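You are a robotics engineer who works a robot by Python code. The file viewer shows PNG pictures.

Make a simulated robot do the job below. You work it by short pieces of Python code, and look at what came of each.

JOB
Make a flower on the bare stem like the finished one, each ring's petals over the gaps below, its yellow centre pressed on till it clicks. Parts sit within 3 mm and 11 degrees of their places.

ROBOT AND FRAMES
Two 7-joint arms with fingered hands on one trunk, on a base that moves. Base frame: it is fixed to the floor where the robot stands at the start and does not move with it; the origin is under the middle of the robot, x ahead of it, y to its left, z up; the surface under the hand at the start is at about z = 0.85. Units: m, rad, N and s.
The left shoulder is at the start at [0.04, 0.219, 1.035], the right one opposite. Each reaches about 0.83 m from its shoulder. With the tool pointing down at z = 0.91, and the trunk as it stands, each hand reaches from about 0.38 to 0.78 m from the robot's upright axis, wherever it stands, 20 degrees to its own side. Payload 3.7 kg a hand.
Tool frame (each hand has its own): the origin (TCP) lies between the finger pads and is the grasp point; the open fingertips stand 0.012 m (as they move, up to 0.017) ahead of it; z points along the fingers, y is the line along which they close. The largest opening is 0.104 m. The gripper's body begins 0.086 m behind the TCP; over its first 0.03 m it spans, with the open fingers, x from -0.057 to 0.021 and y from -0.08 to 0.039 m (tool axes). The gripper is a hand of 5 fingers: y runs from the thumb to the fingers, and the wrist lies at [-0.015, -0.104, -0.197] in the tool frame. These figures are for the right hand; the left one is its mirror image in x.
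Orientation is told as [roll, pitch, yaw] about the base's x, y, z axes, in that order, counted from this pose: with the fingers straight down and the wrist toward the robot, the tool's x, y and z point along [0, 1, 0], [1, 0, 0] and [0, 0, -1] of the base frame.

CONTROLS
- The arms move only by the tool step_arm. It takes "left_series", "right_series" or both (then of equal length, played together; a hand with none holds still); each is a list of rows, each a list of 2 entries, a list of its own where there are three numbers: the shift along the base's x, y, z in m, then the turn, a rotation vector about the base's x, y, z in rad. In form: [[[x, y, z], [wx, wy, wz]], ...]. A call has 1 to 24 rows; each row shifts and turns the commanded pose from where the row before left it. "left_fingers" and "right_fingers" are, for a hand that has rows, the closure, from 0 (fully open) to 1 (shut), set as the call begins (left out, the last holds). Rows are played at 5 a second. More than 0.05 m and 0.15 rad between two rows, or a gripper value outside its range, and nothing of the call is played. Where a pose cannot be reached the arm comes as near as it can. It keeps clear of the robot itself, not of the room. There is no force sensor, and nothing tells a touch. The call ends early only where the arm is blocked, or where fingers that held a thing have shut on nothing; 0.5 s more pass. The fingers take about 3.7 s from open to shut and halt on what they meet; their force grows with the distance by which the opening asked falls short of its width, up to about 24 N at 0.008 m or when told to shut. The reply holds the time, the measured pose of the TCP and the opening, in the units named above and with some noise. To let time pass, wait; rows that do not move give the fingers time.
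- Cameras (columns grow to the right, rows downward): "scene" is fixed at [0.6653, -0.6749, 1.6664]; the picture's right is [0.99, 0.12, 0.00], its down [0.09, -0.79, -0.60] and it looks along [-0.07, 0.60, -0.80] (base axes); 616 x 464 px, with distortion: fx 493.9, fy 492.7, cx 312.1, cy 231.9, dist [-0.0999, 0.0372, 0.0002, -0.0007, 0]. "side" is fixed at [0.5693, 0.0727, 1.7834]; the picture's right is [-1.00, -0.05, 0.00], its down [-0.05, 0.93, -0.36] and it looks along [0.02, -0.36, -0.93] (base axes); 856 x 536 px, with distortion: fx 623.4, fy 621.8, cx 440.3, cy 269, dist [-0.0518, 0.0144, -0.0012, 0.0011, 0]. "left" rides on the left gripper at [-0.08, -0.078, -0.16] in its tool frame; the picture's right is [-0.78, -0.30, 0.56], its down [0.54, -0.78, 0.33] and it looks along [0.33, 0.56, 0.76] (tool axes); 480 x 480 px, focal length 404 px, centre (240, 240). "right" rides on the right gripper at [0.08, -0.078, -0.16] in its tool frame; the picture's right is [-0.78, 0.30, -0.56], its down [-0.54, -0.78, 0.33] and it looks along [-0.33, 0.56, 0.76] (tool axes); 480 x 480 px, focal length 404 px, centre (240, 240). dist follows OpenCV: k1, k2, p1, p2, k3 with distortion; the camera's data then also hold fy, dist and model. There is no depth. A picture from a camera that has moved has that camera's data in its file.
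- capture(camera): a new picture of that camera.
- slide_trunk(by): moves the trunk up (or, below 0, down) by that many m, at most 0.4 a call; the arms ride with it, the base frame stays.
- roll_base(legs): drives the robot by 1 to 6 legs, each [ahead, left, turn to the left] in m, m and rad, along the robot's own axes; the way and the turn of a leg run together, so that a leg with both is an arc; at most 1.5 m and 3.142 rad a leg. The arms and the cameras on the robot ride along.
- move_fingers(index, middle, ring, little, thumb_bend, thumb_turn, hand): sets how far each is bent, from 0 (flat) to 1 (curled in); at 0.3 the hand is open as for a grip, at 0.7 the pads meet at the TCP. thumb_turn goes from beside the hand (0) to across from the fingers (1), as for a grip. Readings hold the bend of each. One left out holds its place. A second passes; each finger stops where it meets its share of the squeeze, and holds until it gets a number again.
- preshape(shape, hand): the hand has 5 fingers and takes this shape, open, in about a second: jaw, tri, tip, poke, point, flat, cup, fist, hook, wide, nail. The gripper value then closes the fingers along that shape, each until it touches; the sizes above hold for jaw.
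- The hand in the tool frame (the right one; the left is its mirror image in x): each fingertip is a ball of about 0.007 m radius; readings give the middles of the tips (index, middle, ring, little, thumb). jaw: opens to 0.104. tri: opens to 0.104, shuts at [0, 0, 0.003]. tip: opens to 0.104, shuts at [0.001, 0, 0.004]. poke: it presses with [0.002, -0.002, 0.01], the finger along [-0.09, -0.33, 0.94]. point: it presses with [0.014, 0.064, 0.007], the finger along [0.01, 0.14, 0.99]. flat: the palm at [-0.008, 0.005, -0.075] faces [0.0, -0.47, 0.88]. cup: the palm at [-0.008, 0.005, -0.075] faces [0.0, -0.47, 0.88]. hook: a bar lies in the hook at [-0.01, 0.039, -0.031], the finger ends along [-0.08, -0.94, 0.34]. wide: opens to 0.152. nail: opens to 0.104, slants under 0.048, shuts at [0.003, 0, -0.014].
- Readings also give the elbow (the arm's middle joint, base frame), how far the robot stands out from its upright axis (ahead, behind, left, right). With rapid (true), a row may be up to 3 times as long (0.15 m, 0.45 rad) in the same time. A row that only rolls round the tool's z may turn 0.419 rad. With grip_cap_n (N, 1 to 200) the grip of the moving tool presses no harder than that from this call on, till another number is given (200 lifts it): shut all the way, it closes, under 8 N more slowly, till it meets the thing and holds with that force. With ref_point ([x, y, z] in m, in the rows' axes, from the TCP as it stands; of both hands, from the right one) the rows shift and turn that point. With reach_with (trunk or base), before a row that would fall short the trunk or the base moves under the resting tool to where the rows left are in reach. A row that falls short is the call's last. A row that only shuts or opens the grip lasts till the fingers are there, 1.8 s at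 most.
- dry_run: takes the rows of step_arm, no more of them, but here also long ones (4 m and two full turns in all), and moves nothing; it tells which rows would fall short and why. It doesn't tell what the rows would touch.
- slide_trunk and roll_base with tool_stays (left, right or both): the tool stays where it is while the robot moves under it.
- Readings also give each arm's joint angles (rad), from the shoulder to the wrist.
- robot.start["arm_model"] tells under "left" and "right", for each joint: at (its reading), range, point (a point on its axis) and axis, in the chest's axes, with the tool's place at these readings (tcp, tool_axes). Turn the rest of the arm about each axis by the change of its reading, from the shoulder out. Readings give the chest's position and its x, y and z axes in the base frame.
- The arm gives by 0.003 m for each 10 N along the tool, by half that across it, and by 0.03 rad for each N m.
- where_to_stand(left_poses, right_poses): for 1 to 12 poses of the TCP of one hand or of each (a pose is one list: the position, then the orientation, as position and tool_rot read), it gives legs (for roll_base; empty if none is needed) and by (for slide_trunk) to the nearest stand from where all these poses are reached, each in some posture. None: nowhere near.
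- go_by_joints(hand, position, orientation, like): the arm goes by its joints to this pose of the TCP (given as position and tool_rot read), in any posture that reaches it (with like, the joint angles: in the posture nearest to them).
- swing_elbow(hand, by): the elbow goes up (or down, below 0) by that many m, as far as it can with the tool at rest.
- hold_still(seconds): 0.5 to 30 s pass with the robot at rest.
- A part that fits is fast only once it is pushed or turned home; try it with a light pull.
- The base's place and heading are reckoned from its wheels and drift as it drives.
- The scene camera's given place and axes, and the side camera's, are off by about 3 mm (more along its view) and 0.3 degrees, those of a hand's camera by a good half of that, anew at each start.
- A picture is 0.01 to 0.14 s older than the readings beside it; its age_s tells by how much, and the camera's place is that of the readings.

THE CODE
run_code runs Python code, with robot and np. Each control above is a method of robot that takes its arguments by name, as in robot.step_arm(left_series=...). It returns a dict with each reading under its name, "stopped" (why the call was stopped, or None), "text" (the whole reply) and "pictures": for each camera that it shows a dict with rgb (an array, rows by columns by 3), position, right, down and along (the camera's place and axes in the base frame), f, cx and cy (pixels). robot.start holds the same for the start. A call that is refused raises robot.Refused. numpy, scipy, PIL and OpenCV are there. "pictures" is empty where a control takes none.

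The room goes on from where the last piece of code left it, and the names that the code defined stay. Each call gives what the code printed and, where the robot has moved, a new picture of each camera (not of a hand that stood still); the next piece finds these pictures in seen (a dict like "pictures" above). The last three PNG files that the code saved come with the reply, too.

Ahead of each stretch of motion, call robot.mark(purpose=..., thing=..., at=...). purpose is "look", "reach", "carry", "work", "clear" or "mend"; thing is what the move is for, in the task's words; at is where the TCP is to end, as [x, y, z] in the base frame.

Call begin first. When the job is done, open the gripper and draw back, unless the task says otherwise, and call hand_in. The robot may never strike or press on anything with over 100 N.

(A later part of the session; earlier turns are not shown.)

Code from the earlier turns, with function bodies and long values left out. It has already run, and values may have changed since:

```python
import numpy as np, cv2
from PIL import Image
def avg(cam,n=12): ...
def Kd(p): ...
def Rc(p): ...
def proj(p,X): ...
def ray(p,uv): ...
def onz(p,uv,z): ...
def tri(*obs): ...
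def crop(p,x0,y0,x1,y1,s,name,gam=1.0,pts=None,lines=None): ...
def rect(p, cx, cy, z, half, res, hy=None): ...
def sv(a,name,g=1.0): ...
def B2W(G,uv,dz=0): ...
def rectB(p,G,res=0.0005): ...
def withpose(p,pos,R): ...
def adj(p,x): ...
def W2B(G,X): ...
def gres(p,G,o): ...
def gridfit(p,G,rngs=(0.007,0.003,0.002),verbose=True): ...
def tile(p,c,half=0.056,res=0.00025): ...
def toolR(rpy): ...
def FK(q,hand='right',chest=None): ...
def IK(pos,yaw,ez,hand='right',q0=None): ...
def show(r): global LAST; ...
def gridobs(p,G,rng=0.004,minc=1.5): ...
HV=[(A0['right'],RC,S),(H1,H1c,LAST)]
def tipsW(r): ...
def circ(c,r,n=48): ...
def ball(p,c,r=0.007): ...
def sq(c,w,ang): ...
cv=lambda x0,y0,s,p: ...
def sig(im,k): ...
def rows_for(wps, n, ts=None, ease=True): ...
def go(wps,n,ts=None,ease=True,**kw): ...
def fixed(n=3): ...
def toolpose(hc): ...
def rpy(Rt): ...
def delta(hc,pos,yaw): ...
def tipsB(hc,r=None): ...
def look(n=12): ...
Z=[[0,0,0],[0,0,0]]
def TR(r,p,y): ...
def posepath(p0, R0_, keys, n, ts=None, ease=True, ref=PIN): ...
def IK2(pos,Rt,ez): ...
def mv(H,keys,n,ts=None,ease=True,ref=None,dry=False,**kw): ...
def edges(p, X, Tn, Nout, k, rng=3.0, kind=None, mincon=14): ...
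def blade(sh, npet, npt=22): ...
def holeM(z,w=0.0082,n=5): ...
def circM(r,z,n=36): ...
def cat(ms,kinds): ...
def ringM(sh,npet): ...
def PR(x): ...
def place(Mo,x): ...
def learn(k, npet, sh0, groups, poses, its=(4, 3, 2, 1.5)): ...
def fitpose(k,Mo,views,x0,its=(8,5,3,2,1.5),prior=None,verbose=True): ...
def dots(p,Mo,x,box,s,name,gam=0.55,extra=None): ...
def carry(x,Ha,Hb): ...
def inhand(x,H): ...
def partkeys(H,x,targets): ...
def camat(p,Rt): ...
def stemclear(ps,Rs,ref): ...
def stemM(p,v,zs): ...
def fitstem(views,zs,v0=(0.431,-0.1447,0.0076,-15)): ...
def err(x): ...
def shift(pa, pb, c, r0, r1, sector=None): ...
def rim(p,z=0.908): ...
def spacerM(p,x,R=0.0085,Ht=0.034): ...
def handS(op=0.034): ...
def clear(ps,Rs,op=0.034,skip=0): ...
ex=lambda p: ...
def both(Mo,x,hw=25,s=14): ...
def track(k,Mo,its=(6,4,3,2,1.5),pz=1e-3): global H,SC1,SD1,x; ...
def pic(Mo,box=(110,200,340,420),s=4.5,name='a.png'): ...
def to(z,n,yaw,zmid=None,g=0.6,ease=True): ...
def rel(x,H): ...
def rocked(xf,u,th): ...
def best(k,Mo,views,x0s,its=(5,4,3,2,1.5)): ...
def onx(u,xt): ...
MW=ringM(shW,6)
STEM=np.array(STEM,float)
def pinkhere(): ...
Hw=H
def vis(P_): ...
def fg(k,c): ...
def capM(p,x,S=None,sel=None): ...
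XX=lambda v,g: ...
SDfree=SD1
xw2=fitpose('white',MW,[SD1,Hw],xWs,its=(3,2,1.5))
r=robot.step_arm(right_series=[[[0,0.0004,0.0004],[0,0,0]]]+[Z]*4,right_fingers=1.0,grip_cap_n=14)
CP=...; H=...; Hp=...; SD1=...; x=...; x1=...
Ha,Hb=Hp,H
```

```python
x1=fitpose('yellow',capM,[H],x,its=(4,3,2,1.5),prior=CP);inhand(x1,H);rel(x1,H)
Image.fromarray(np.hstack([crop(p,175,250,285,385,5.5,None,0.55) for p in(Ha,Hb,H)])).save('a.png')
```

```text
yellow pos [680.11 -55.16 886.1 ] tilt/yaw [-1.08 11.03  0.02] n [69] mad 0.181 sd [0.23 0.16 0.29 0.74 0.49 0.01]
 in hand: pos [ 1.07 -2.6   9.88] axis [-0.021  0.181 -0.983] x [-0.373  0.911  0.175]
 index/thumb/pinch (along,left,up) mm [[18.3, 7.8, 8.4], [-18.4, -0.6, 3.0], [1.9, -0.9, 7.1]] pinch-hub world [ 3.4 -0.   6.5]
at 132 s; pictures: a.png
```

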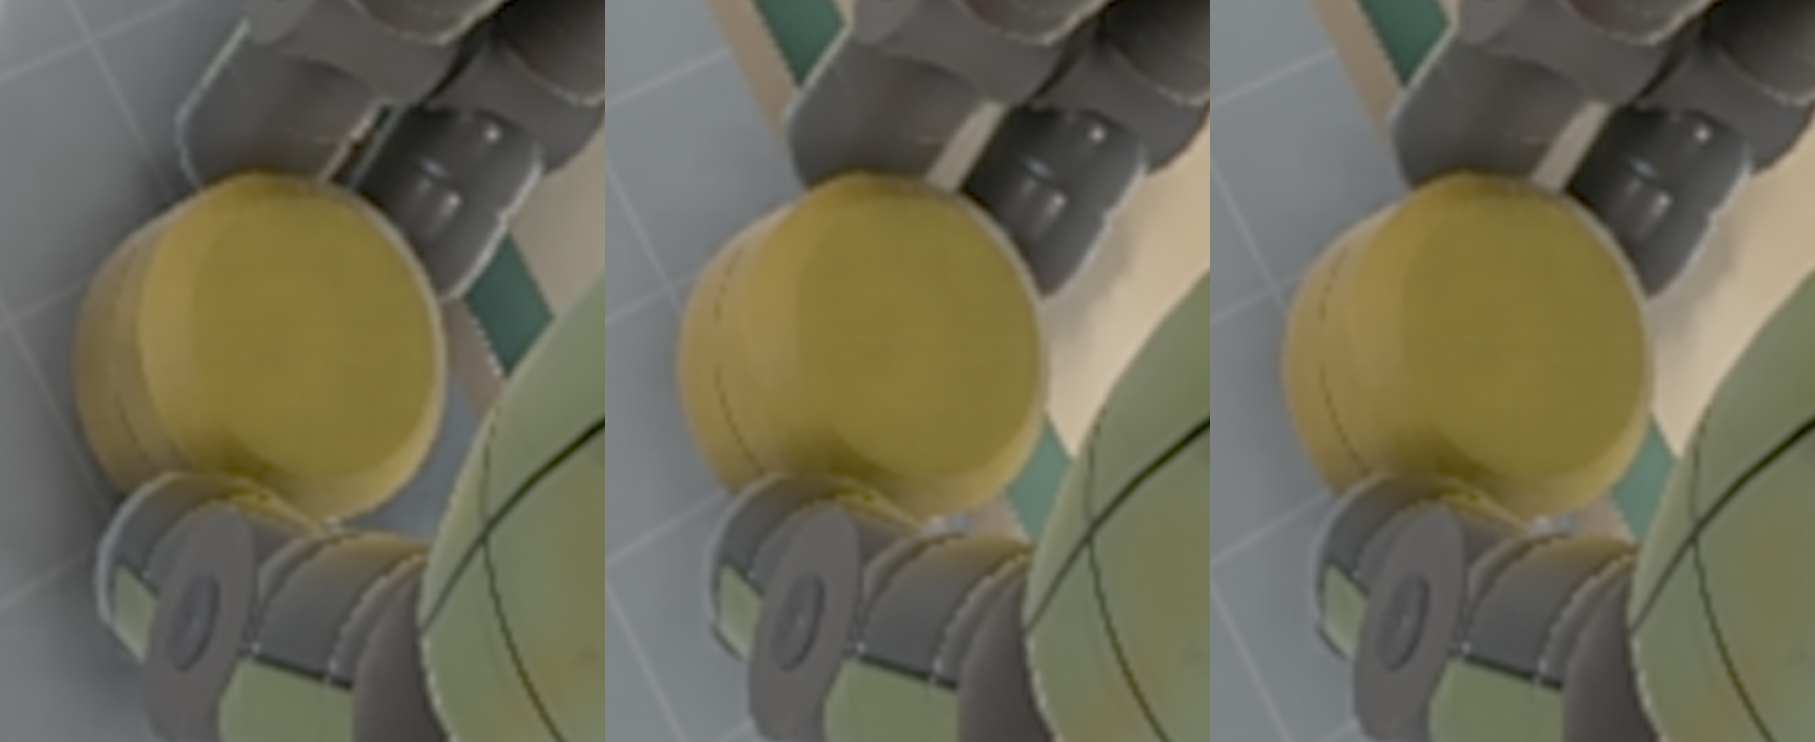

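```python
OCC=np.zeros((480,480),np.uint8);cv2.fillPoly(OCC,[np.array([(188,337),(200,331),(222,332),(243,341),(262,343),(262,400),(185,400)])],1)
def msk(p): q=dict(p);q['occ']=OCC;return q
def capS(p,x):
    m=capM(p,x);k=m[3]==0;return [A[k] for A in m]
xa=fitpose('yellow',capM,[msk(Ha)],np.r_[0.6827,-0.054,0.858,0,0,0],its=(3,2,1.5),prior=[.01,.01,1e-5,1e-4,1e-4,1e-4]);inhand(xa,Ha)
xa2=fitpose('yellow',capM,[msk(Ha)],xa,its=(2,1.5),prior=[.01,.01,1e-4,.1,.1,1e-4]);inhand(xa2,Ha)
xa3=fitpose('yellow',capS,[msk(Ha)],xa,its=(2,1.5),prior=[.01,.01,1e-4,.1,.1,1e-4]);inhand(xa3,Ha)
xb=fitpose('yellow',capS,[msk(H)],carry(xa,Ha,H),its=(2,1.5),prior=[.01,.01,1e-4,.1,.1,1e-4]);inhand(xb,H)
x=carry(xa,Ha,H);rel(x,H);pic(capM)
keys,ref=partkeys(H,x,[(0.665,-0.06,0.955,2),(0.575,-0.095,1.02,12),(0.47,-0.131,1.026,21),(STEM[0],STEM[1],1.0115,23)])
ps,Rs=mv(H,keys,16,ref=ref,dry=True)
ring=np.array([p+R@ref for p,R in zip(ps,Rs)]);print(np.c_[np.linalg.norm(ring[:,:2]-STEM[:2],axis=1),ring[:,2]].round(3).T)
# tip of the stem
u=proj(SDfree,np.r_[STEM[:2],1.0])[0].round().astype(int);print(u,proj(Hw,np.r_[STEM[:2],1.0])[0].round())
crop(SDfree,u[0]-12,u[1]-12,u[0]+12,u[1]+12,30,'b.png',0.6,lines=ex(SDfree))
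```

```text
yellow pos [682.95 -54.41 858.  ] tilt/yaw [ 0. -0.  0.] n [58] mad 0.447 sd [0.05 0.04 0.01 0.01 0.01 0.01]
 in hand: pos [ 0.2  -0.05 12.04] axis [ 0.034 -0.004 -0.999] x [-0.372  0.928 -0.017]
yellow pos [682.58 -55.8  857.97] tilt/yaw [-4.09  1.22  0.  ] n [55] mad 0.222 sd [0.14 0.08 0.1  0.42 0.47 0.01]
 in hand: pos [-0.96 -0.9  12.04] axis [ 0.093  0.042 -0.995] x [-0.373  0.928  0.005]
yellow pos [682.02 -54.96 858.02] tilt/yaw [-2.02  7.13  0.  ] n [47] mad 0.159 sd [0.09 0.16 0.1  0.97 0.57 0.01]
 in hand: pos [ 0.03 -1.11 12.02] axis [ 0.02   0.124 -0.992] x [-0.375  0.921  0.107]
yellow pos [681.85 -55.7  883.94] tilt/yaw [-2.68  7.48  0.02] n [55] mad 0.203 sd [0.09 0.13 0.1  0.71 0.56 0.01]
 in hand: pos [-0.15 -1.18 12.  ] axis [ 0.028  0.134 -0.991] x [-0.376  0.92   0.114]
 index/thumb/pinch (along,left,up) mm [[17.0, 8.4, 7.5], [-20.1, -0.2, 8.5], [0.6, -0.5, 8.7]] pinch-hub world [ 0.7 -0.2  8.7]
max row 0.034 0.055
   stem thumb step 31 gap 0.014
   spacer index step 16 gap 0.049
   red index step 16 gap 0.04
   pink index step 16 gap 0.027
   white index step 16 gap 0.014
every row is in reach
right fingertips at the last pose, as now bent (base frame): [[0.436, -0.126, 1.021], [0.449, -0.139, 1.021], [0.446, -0.168, 1.088], [0.455, -0.176, 1.093], [0.416, -0.159, 1.021]]
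[[0.268 0.268 0.267 0.263 0.256 0.246 0.227 0.2   0.169 0.139 0.109 0.08
  0.054 0.033 0.017 0.006 0.   ]
 [0.884 0.891 0.904 0.922 0.942 0.962 0.983 1.003 1.017 1.021 1.024 1.025
  1.026 1.025 1.019 1.014 1.012]]
[556 334] [199. 322.]
at 132 s; pictures: scene, side, a.png, b.png
```

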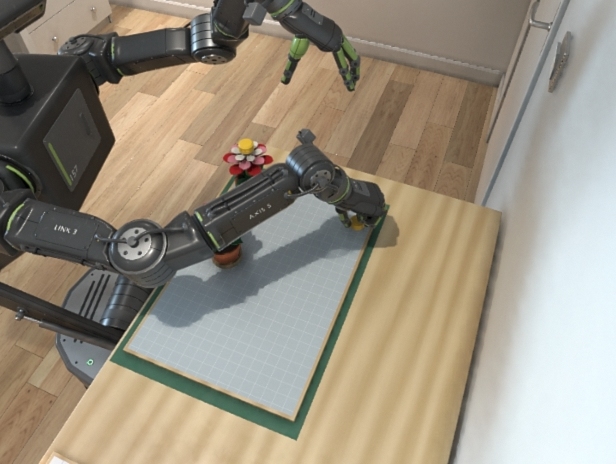

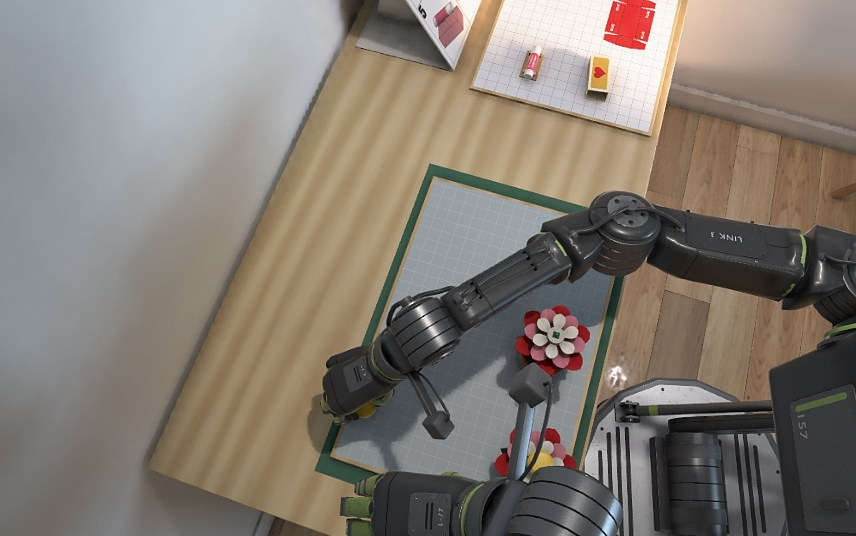

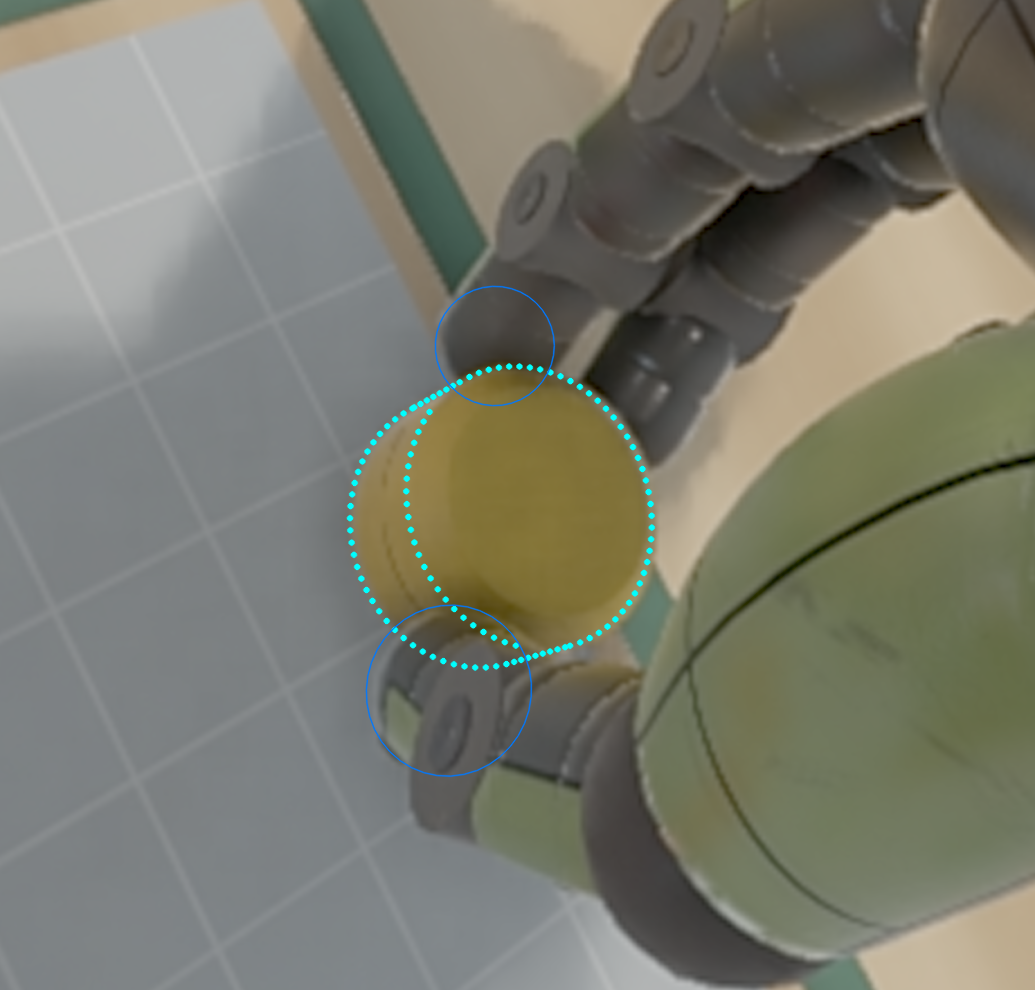

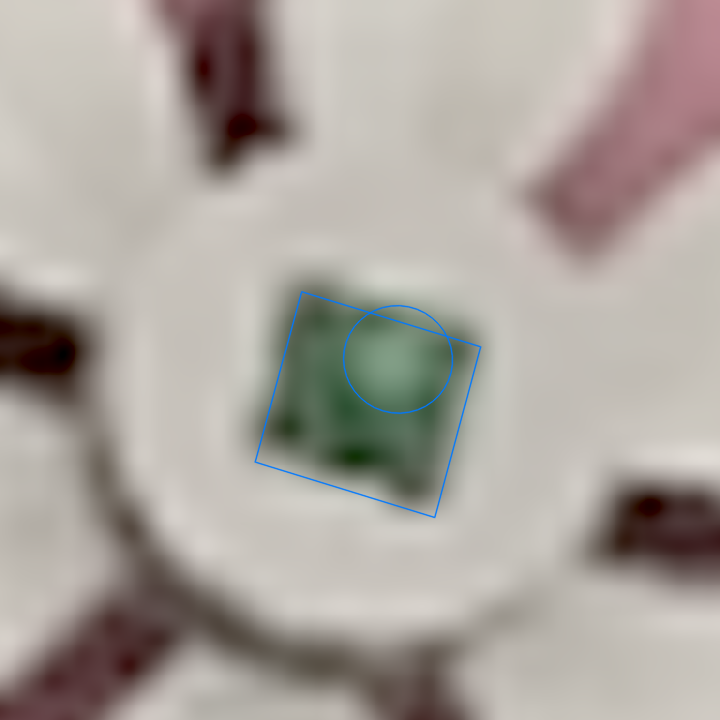

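```python
STEM[0]=0.43015;STEM[1]=-0.14497
keys,ref=partkeys(H,x,[(0.665,-0.06,0.955,2),(0.575,-0.095,1.02,13),(0.47,-0.131,1.026,25),(STEM[0],STEM[1],1.0115,28)])
mv(H,keys,16,ref=ref)
Hp=H;H=look(16);SD1,SC1=fixed(8)
xc=carry(xa,Ha,H);err(xc)
x=fitpose('yellow',capM,[msk(H),SC1],xc,its=(3,2,1.5),prior=[.01,.01,1e-3,.02,.02,1e-4]);inhand(x,H);err(x)
xw=fitpose('white',MW,[H],xw2,its=(3,2,1.5),prior=[.01,.01,1e-5,1e-4,1e-4,.3])
pic(capM);both(capM,x,hw=25,s=14)
```

```text
max row 0.034 0.062
t 135.9 stopped None pos [0.4306, -0.1478, 1.024] rot deg [ 2.29  0.06 49.73] open 0.023
 tips [[0.0088, 0.0169, 0.0048], [-0.0106, 0.0167, 0.0036], [-0.0254, -0.0043, -0.0654], [-0.0369, -0.005, -0.0701], [0.0009, -0.0211, 0.0028]] bend [0.62, 0.63, 1.0, 1.0, 0.6, 1.0]
 q [1.672, 0.888, -1.047, 1.904, 1.744, -1.475, 0.23] elbow [0.2538, -0.452, 1.0684] chest [0.0019, -0.0017, 1.0344]
165 mad px 0.062 dpos mm [ 0.2 -3.  -2.4] drot deg [ 0.02 -0.21  0.02] sd mm [0.15 0.13 0.14]
TCP(board) [ 0.4297 -0.1477  1.0227] [ 2.25  0.21 49.85]
 off stem mm [-0.97 -2.36] z 1010.7 tilt [0.2 0.2] yaw err 43.0
yellow pos [ 428.29 -147.61 1011.7 ] tilt/yaw [-1.16  2.11 28.  ] n [43, 36] mad 0.131 sd [0.11 0.16 0.12 0.8  0.57 0.01]
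 in hand: pos [ 0.73 -0.84 11.04] axis [ 0.024  0.036 -0.999] x [-0.373  0.928  0.024]
 off stem mm [-1.86 -2.64] z 1011.7 tilt [-1.16  2.11] yaw err 43.0
white pos [ 429.99 -144.96  986.47] tilt/yaw [ 0.38 -0.76 76.18] n [146] mad 0.203 sd [0.02 0.03 0.01 0.01 0.01 0.08]
at 136 s; pictures: scene, right, side, a.png, b.png
```

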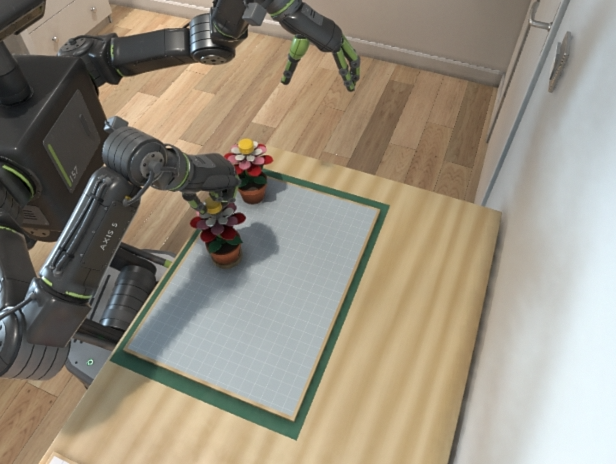

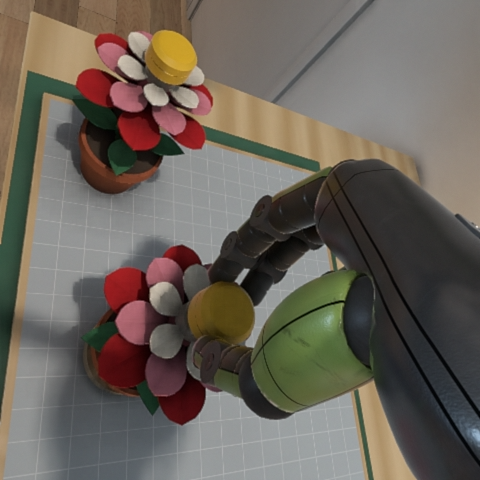

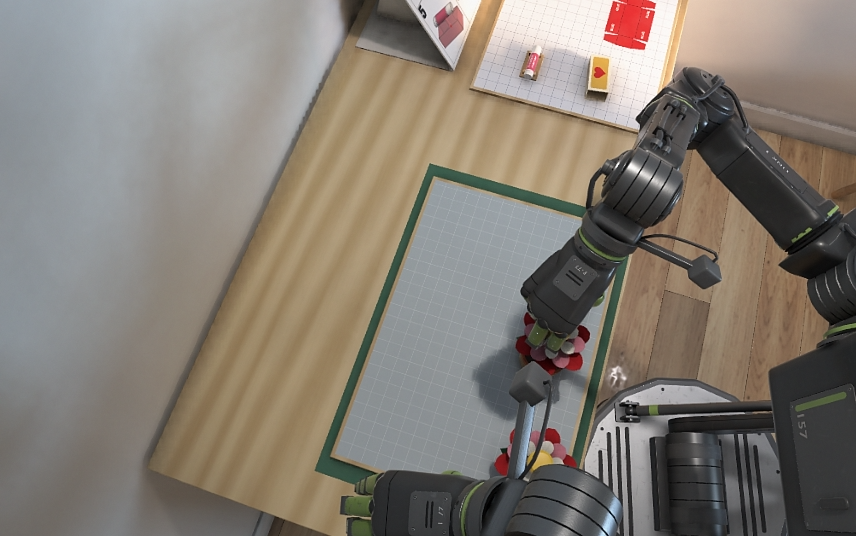

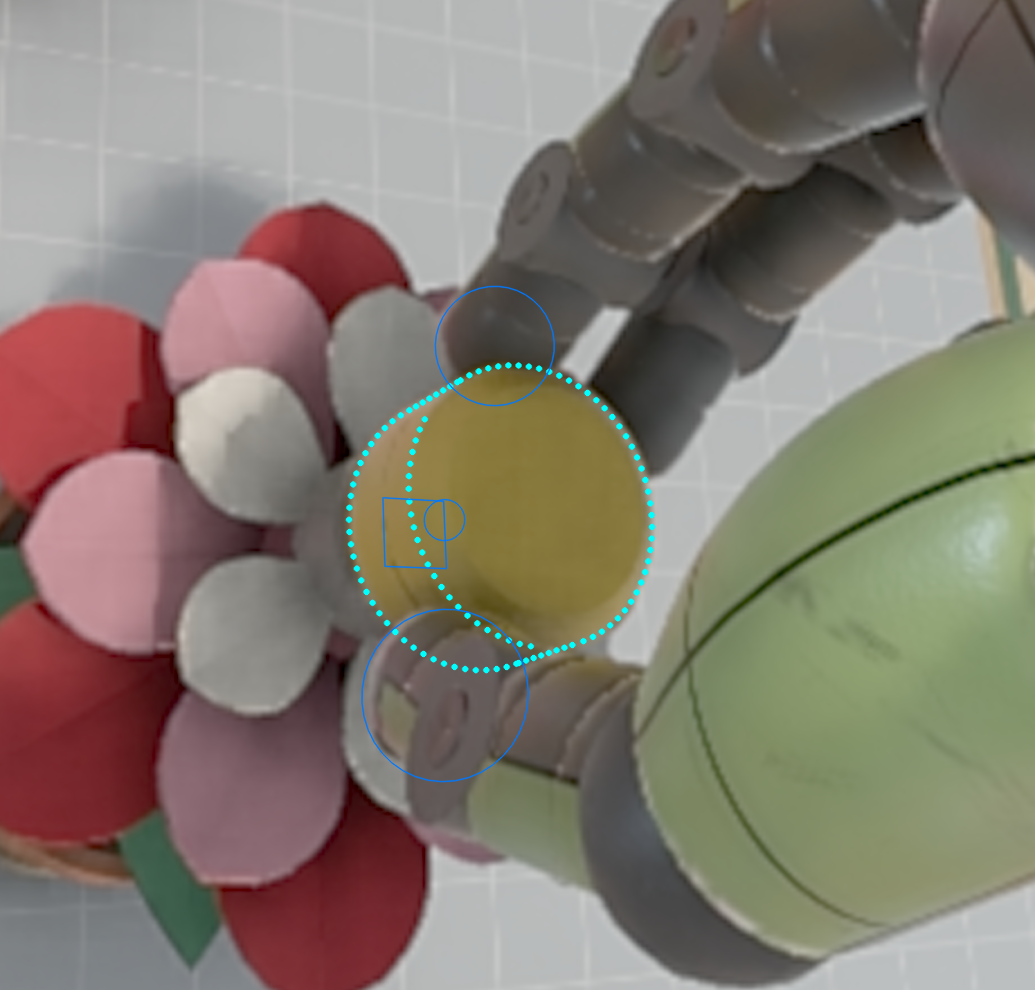

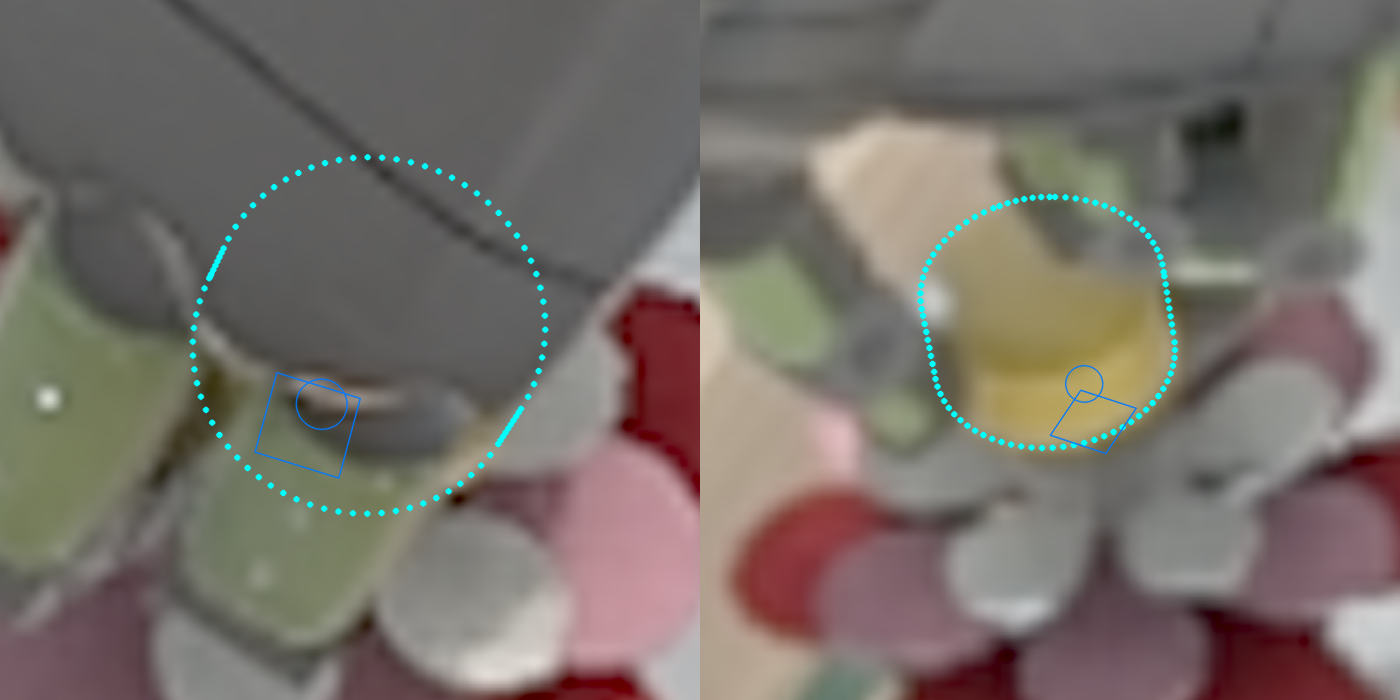

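```python
def capnow(n=16):
    global H,SD1,SC1,x,xc,xw
    H=look(n);SD1,SC1=fixed(8)
    xc=carry(xa,Ha,H);print('carried');err(xc)
    x=fitpose('yellow',capS,[msk(H),SC1],xc,its=(3,2,1.5),prior=[.01,.01,2e-3,.01,.01,1e-4]);inhand(x,H);err(x)
    xw=fitpose('white',MW,[msk(H),SD1,SC1],xw2,its=(3,2,1.5),prior=[.01,.01,.01,.01,.01,.3])
    print('cap-white mm',((x[:3]-xw[:3])*1000).round(2),'carried-white',((xc[:3]-xw[:3])*1000).round(2))
Hhov=H
go([[0.0009,0.0020,-0.0032,0,0,0]],3)
capnow();pic(capM);both(capM,x,hw=25,s=14)
```

```text
t 136.7 stopped None pos [0.4314, -0.1435, 1.0218] rot deg [ 2.29  0.06 49.73] open 0.022
 tips [[0.0088, 0.0169, 0.0048], [-0.0106, 0.0167, 0.0036], [-0.0254, -0.0043, -0.0654], [-0.0369, -0.005, -0.0701], [-0.0009, -0.0194, 0.0021]] bend [0.62, 0.62, 1.0, 1.0, 0.6, 1.0]
 q [1.669, 0.881, -1.052, 1.908, 1.735, -1.468, 0.237] elbow [0.2538, -0.4515, 1.0667] chest [0.0019, -0.0017, 1.0344]
166 mad px 0.065 dpos mm [-0.3 -2.4 -1.6] drot deg [-0.01 -0.15 -0.04] sd mm [0.15 0.13 0.14]
TCP(board) [ 0.4305 -0.1447  1.0203] [ 2.23  0.2  49.85]
carried
 off stem mm [-0.21  0.59] z 1008.3 tilt [0.21 0.18] yaw err 43.0
yellow pos [ 429.59 -144.73 1009.22] tilt/yaw [-0.56  0.43 28.  ] n [41, 28] mad 0.158 sd [0.12 0.1  0.14 0.49 0.54 0.01]
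 in hand: pos [ 0.27 -0.54 11.12] axis [ 0.04   0.009 -0.999] x [-0.372  0.928 -0.007]
 off stem mm [-0.56  0.24] z 1009.2 tilt [-0.56  0.43] yaw err 43.0
white pos [ 430.12 -144.82  985.98] tilt/yaw [ 0.74 -0.23 76.75] n [118, 94, 142] mad 0.162 sd [0.05 0.04 0.08 0.19 0.17 0.07]
cap-white mm [-0.53  0.09 23.24] carried-white [-0.19  0.44 22.31]
at 137 s; pictures: scene, right, side, a.png, b.png
```

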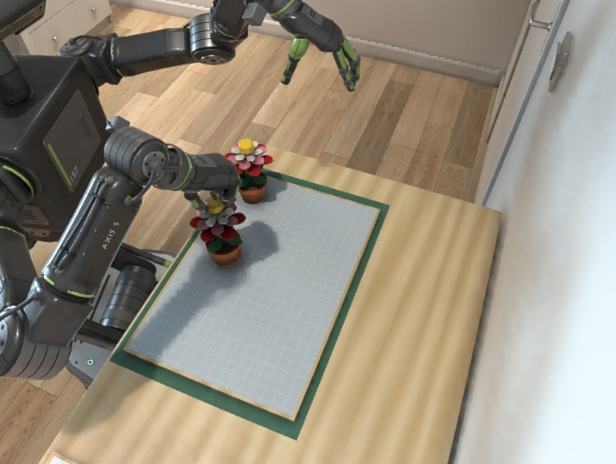

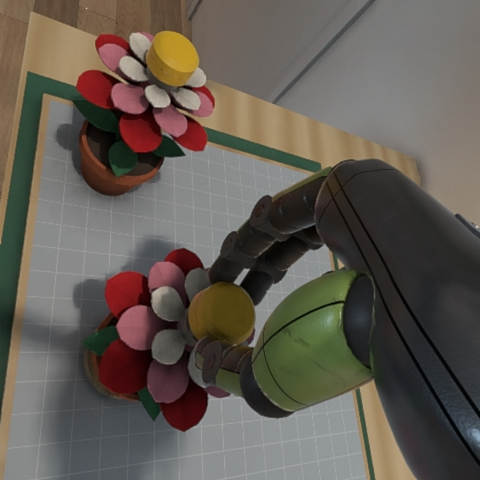

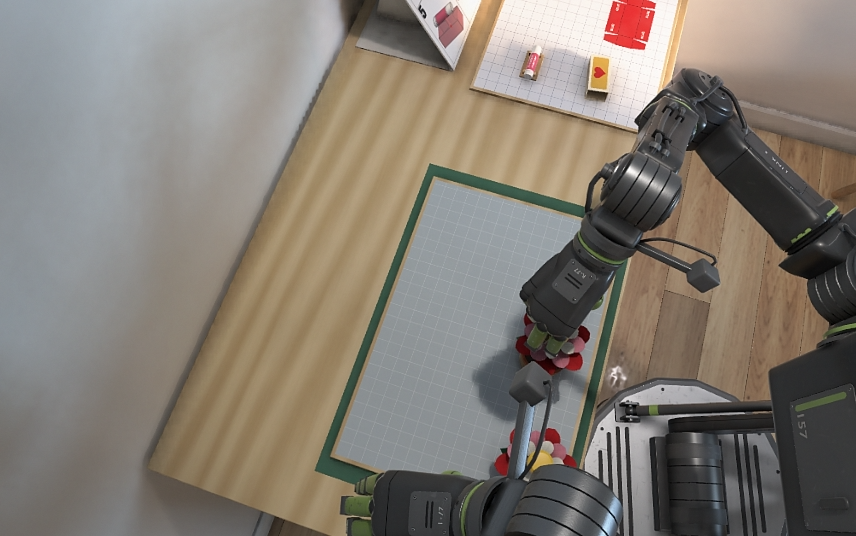

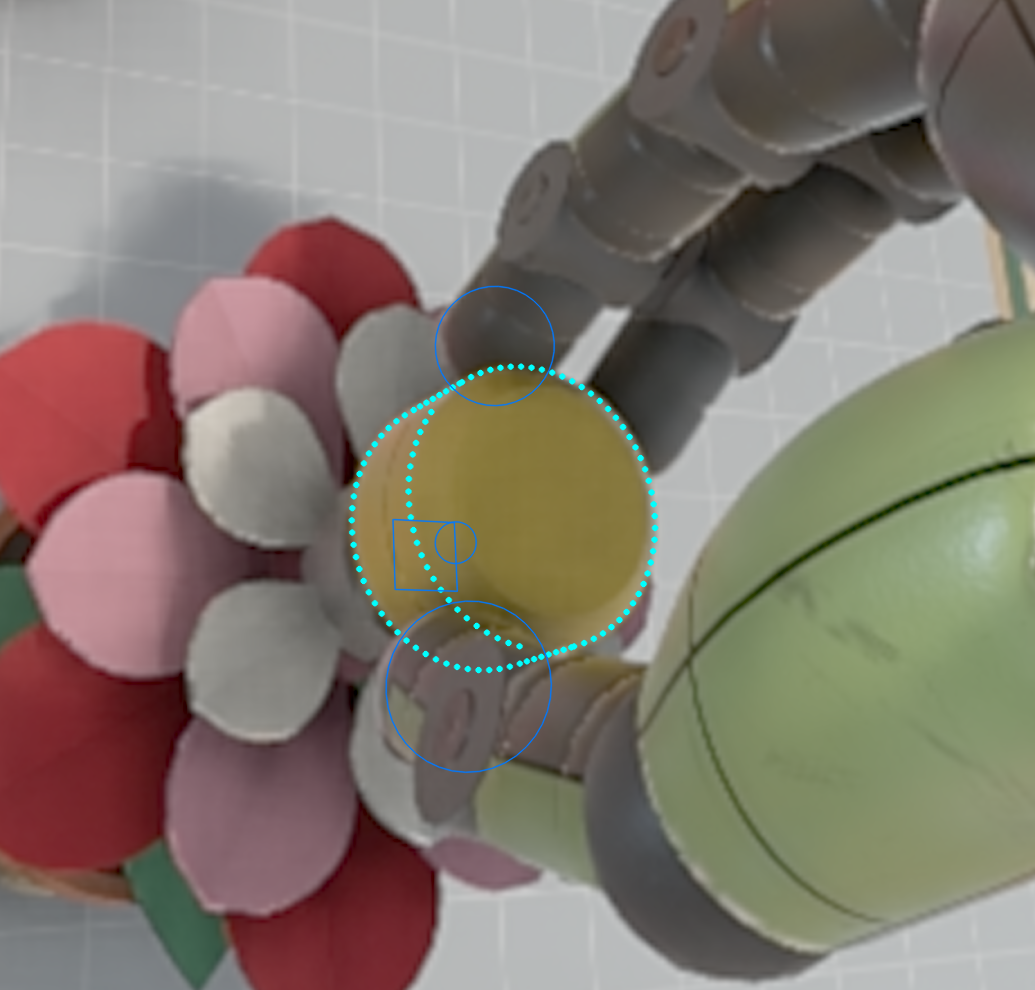

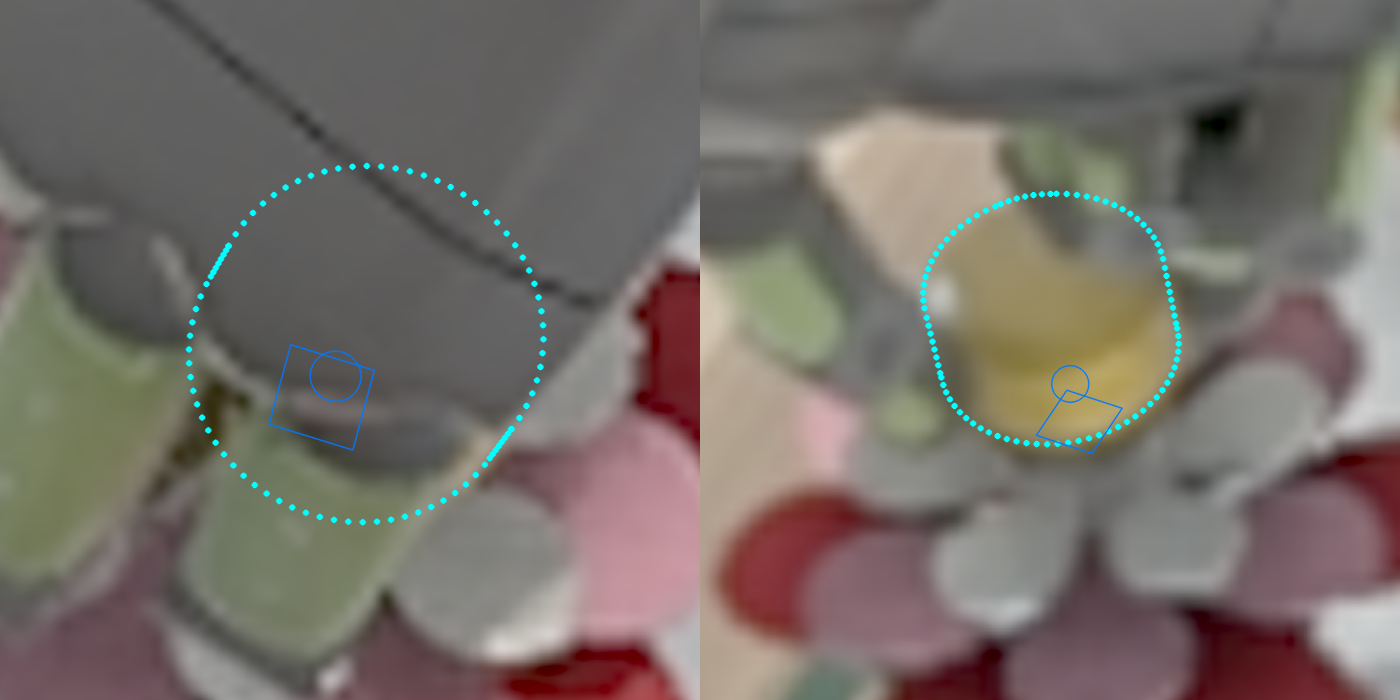

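```python
Hpre=H;zc=toolpose(H)[0][2]
go([[0.0001,-0.0001,-0.009,0,0,0]],5);zc-=0.009
capnow();print('arm give mm',(toolpose(H)[0][2]-zc)*1000);pic(capM);both(capM,x,hw=25,s=14)
```

```text
t 138.0 stopped None pos [0.4306, -0.1428, 1.0129] rot deg [ 2.29  0.06 49.73] open 0.0218
 tips [[0.0088, 0.0169, 0.0048], [-0.0106, 0.0167, 0.0036], [-0.0254, -0.0043, -0.0654], [-0.0369, -0.005, -0.0701], [-0.0009, -0.0194, 0.0021]] bend [0.62, 0.63, 1.0, 1.0, 0.6, 1.0]
 q [1.648, 0.892, -1.056, 1.925, 1.721, -1.45, 0.237] elbow [0.2519, -0.4537, 1.0611] chest [0.0017, -0.0016, 1.0344]
168 mad px 0.071 dpos mm [-0.4 -2.2 -1.7] drot deg [-0.01 -0.14 -0.05] sd mm [0.14 0.12 0.13]
TCP(board) [ 0.4305 -0.1445  1.0112] [ 2.23  0.17 49.86]
carried
 off stem mm [-0.19  0.88] z 999.2 tilt [0.23 0.16] yaw err 43.01
yellow pos [ 429.66 -144.12  999.09] tilt/yaw [ 0.26  0.12 28.01] n [41, 32] mad 0.264 sd [0.09 0.11 0.13 0.54 0.54 0.01]
 in hand: pos [ 0.4  -0.27 12.17] axis [ 0.035 -0.005 -0.999] x [-0.372  0.928 -0.018]
 off stem mm [-0.49  0.85] z 999.1 tilt [0.26 0.12] yaw err 43.01
white pos [ 430.04 -144.58  986.16] tilt/yaw [ 1.36 -0.34 76.88] n [106, 79, 131] mad 0.201 sd [0.06 0.04 0.11 0.22 0.24 0.07]
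cap-white mm [-0.38  0.46 12.93] carried-white [-0.08  0.49 13.04]
arm give mm -0.08844000572816313
at 138 s; pictures: scene, right, side, a.png, b.png
```

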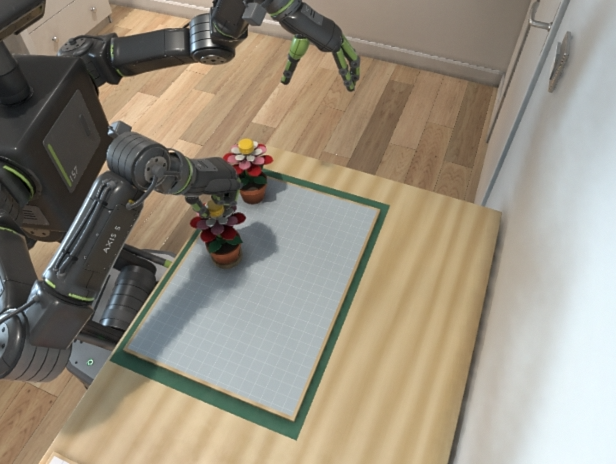

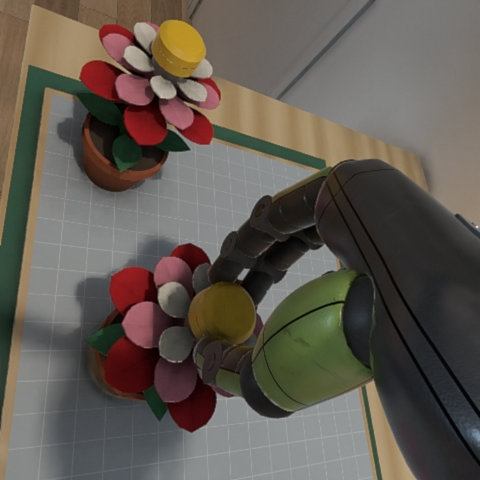

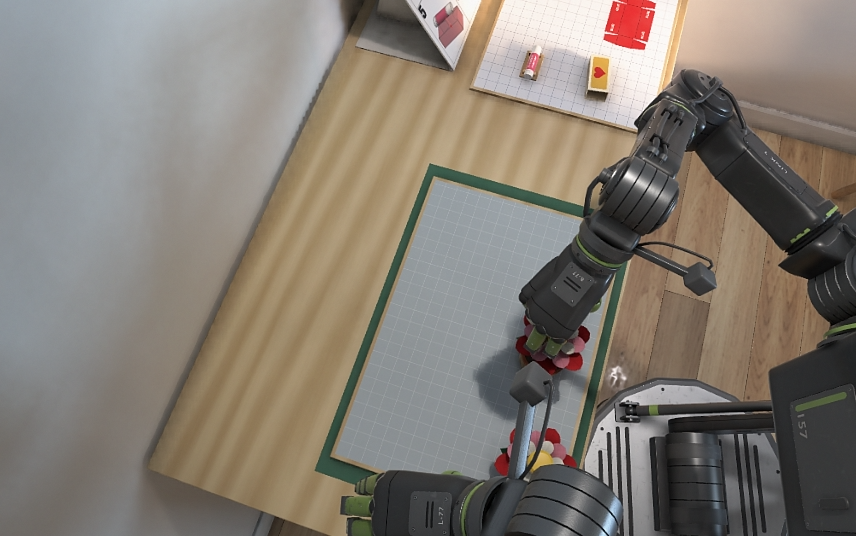

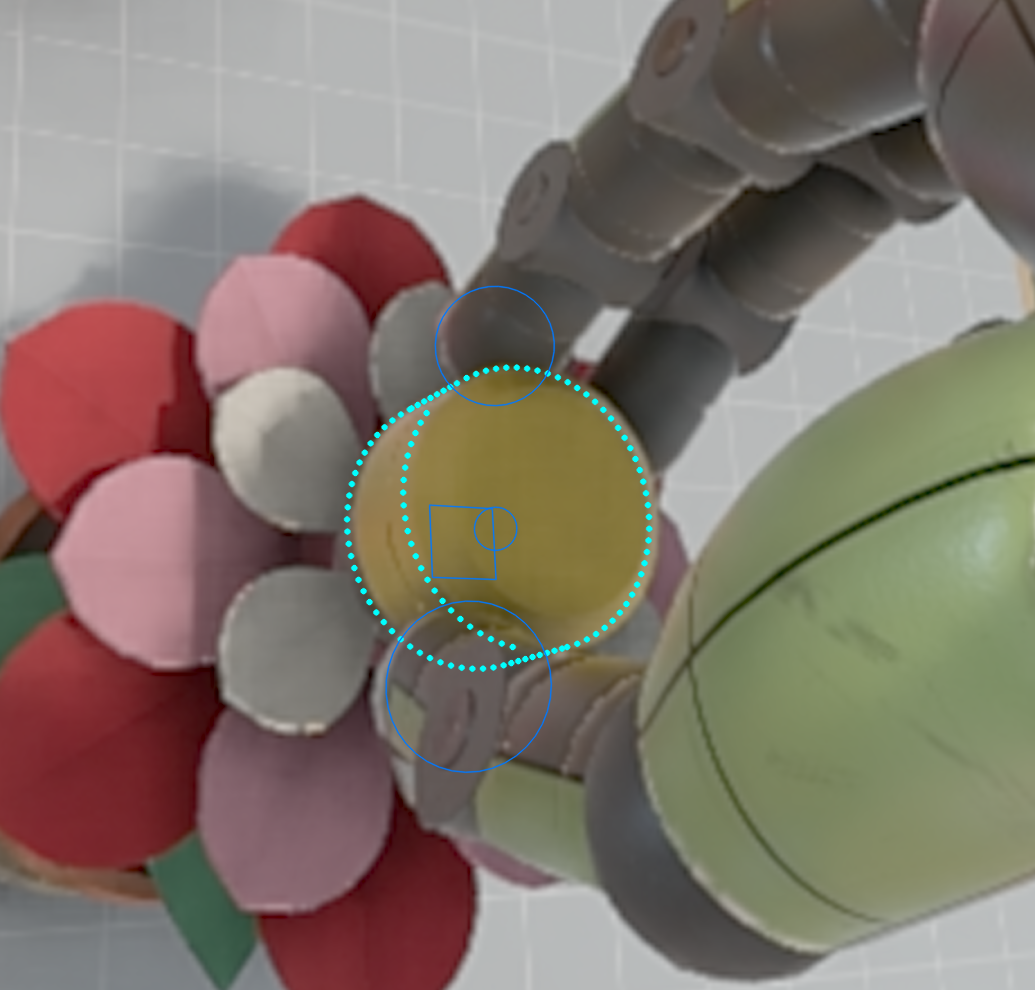

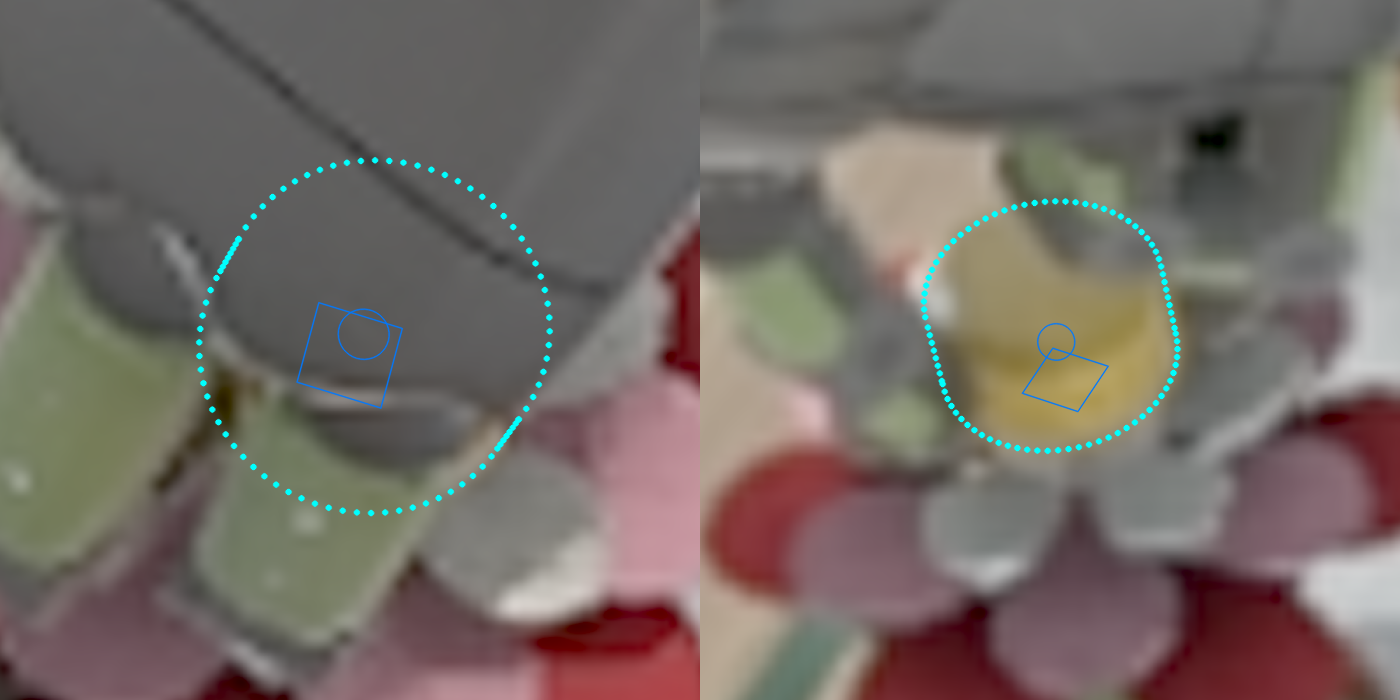

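```python
robot.mark(purpose='work',thing='yellow centre',at=[0.431,-0.143,1.008])
Hc0=H
go([[0,-0.0003,-0.0055,0,0,0]],5);zc-=0.0055
capnow();print('arm give mm',(toolpose(H)[0][2]-zc)*1000);pic(capM);both(capM,x,hw=25,s=14)
Image.fromarray(np.hstack([crop(p,140,250,285,385,5.5,None,0.55) for p in(Hc0,H)])).save('c.png')
```

```text
t 139.2 stopped None pos [0.4313, -0.1438, 1.0109] rot deg [ 2.18 -0.06 49.73] open 0.0228
 tips [[0.0088, 0.0169, 0.0048], [-0.0097, 0.0162, 0.0031], [-0.0254, -0.0043, -0.0654], [-0.0369, -0.005, -0.0701], [-0.0009, -0.0194, 0.0021]] bend [0.63, 0.63, 1.0, 1.0, 0.6, 1.0]
 q [1.641, 0.892, -1.056, 1.929, 1.717, -1.445, 0.237] elbow [0.2516, -0.4541, 1.0583] chest [0.0011, -0.001, 1.0351]
163 mad px 0.054 dpos mm [ 1.2 -2.  -1.5] drot deg [ 0.01 -0.17  0.09] sd mm [0.14 0.12 0.13]
TCP(board) [ 0.4305 -0.1439  1.0096] [2.170e+00 1.000e-02 4.984e+01]
carried
 off stem mm [-0.19  1.42] z 997.5 tilt [0.3 0. ] yaw err 42.99
yellow pos [ 429.51 -143.88  998.27] tilt/yaw [ 0.21 -0.16 27.99] n [37, 31] mad 0.167 sd [0.09 0.09 0.12 0.5  0.53 0.01]
 in hand: pos [ 0.35 -0.59 11.33] axis [ 0.038 -0.005 -0.999] x [-0.372  0.928 -0.018]
 off stem mm [-0.64  1.09] z 998.3 tilt [ 0.21 -0.16] yaw err 42.99
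white pos [ 430.14 -144.15  985.47] tilt/yaw [ 1.07  0.11 76.8 ] n [102, 79, 139] mad 0.198 sd [0.06 0.04 0.08 0.21 0.21 0.08]
cap-white mm [-0.63  0.27 12.8 ] carried-white [-0.18  0.6  12.08]
arm give mm 3.7540964706237467
at 139 s; pictures: scene, side, a.png, b.png, c.png
```

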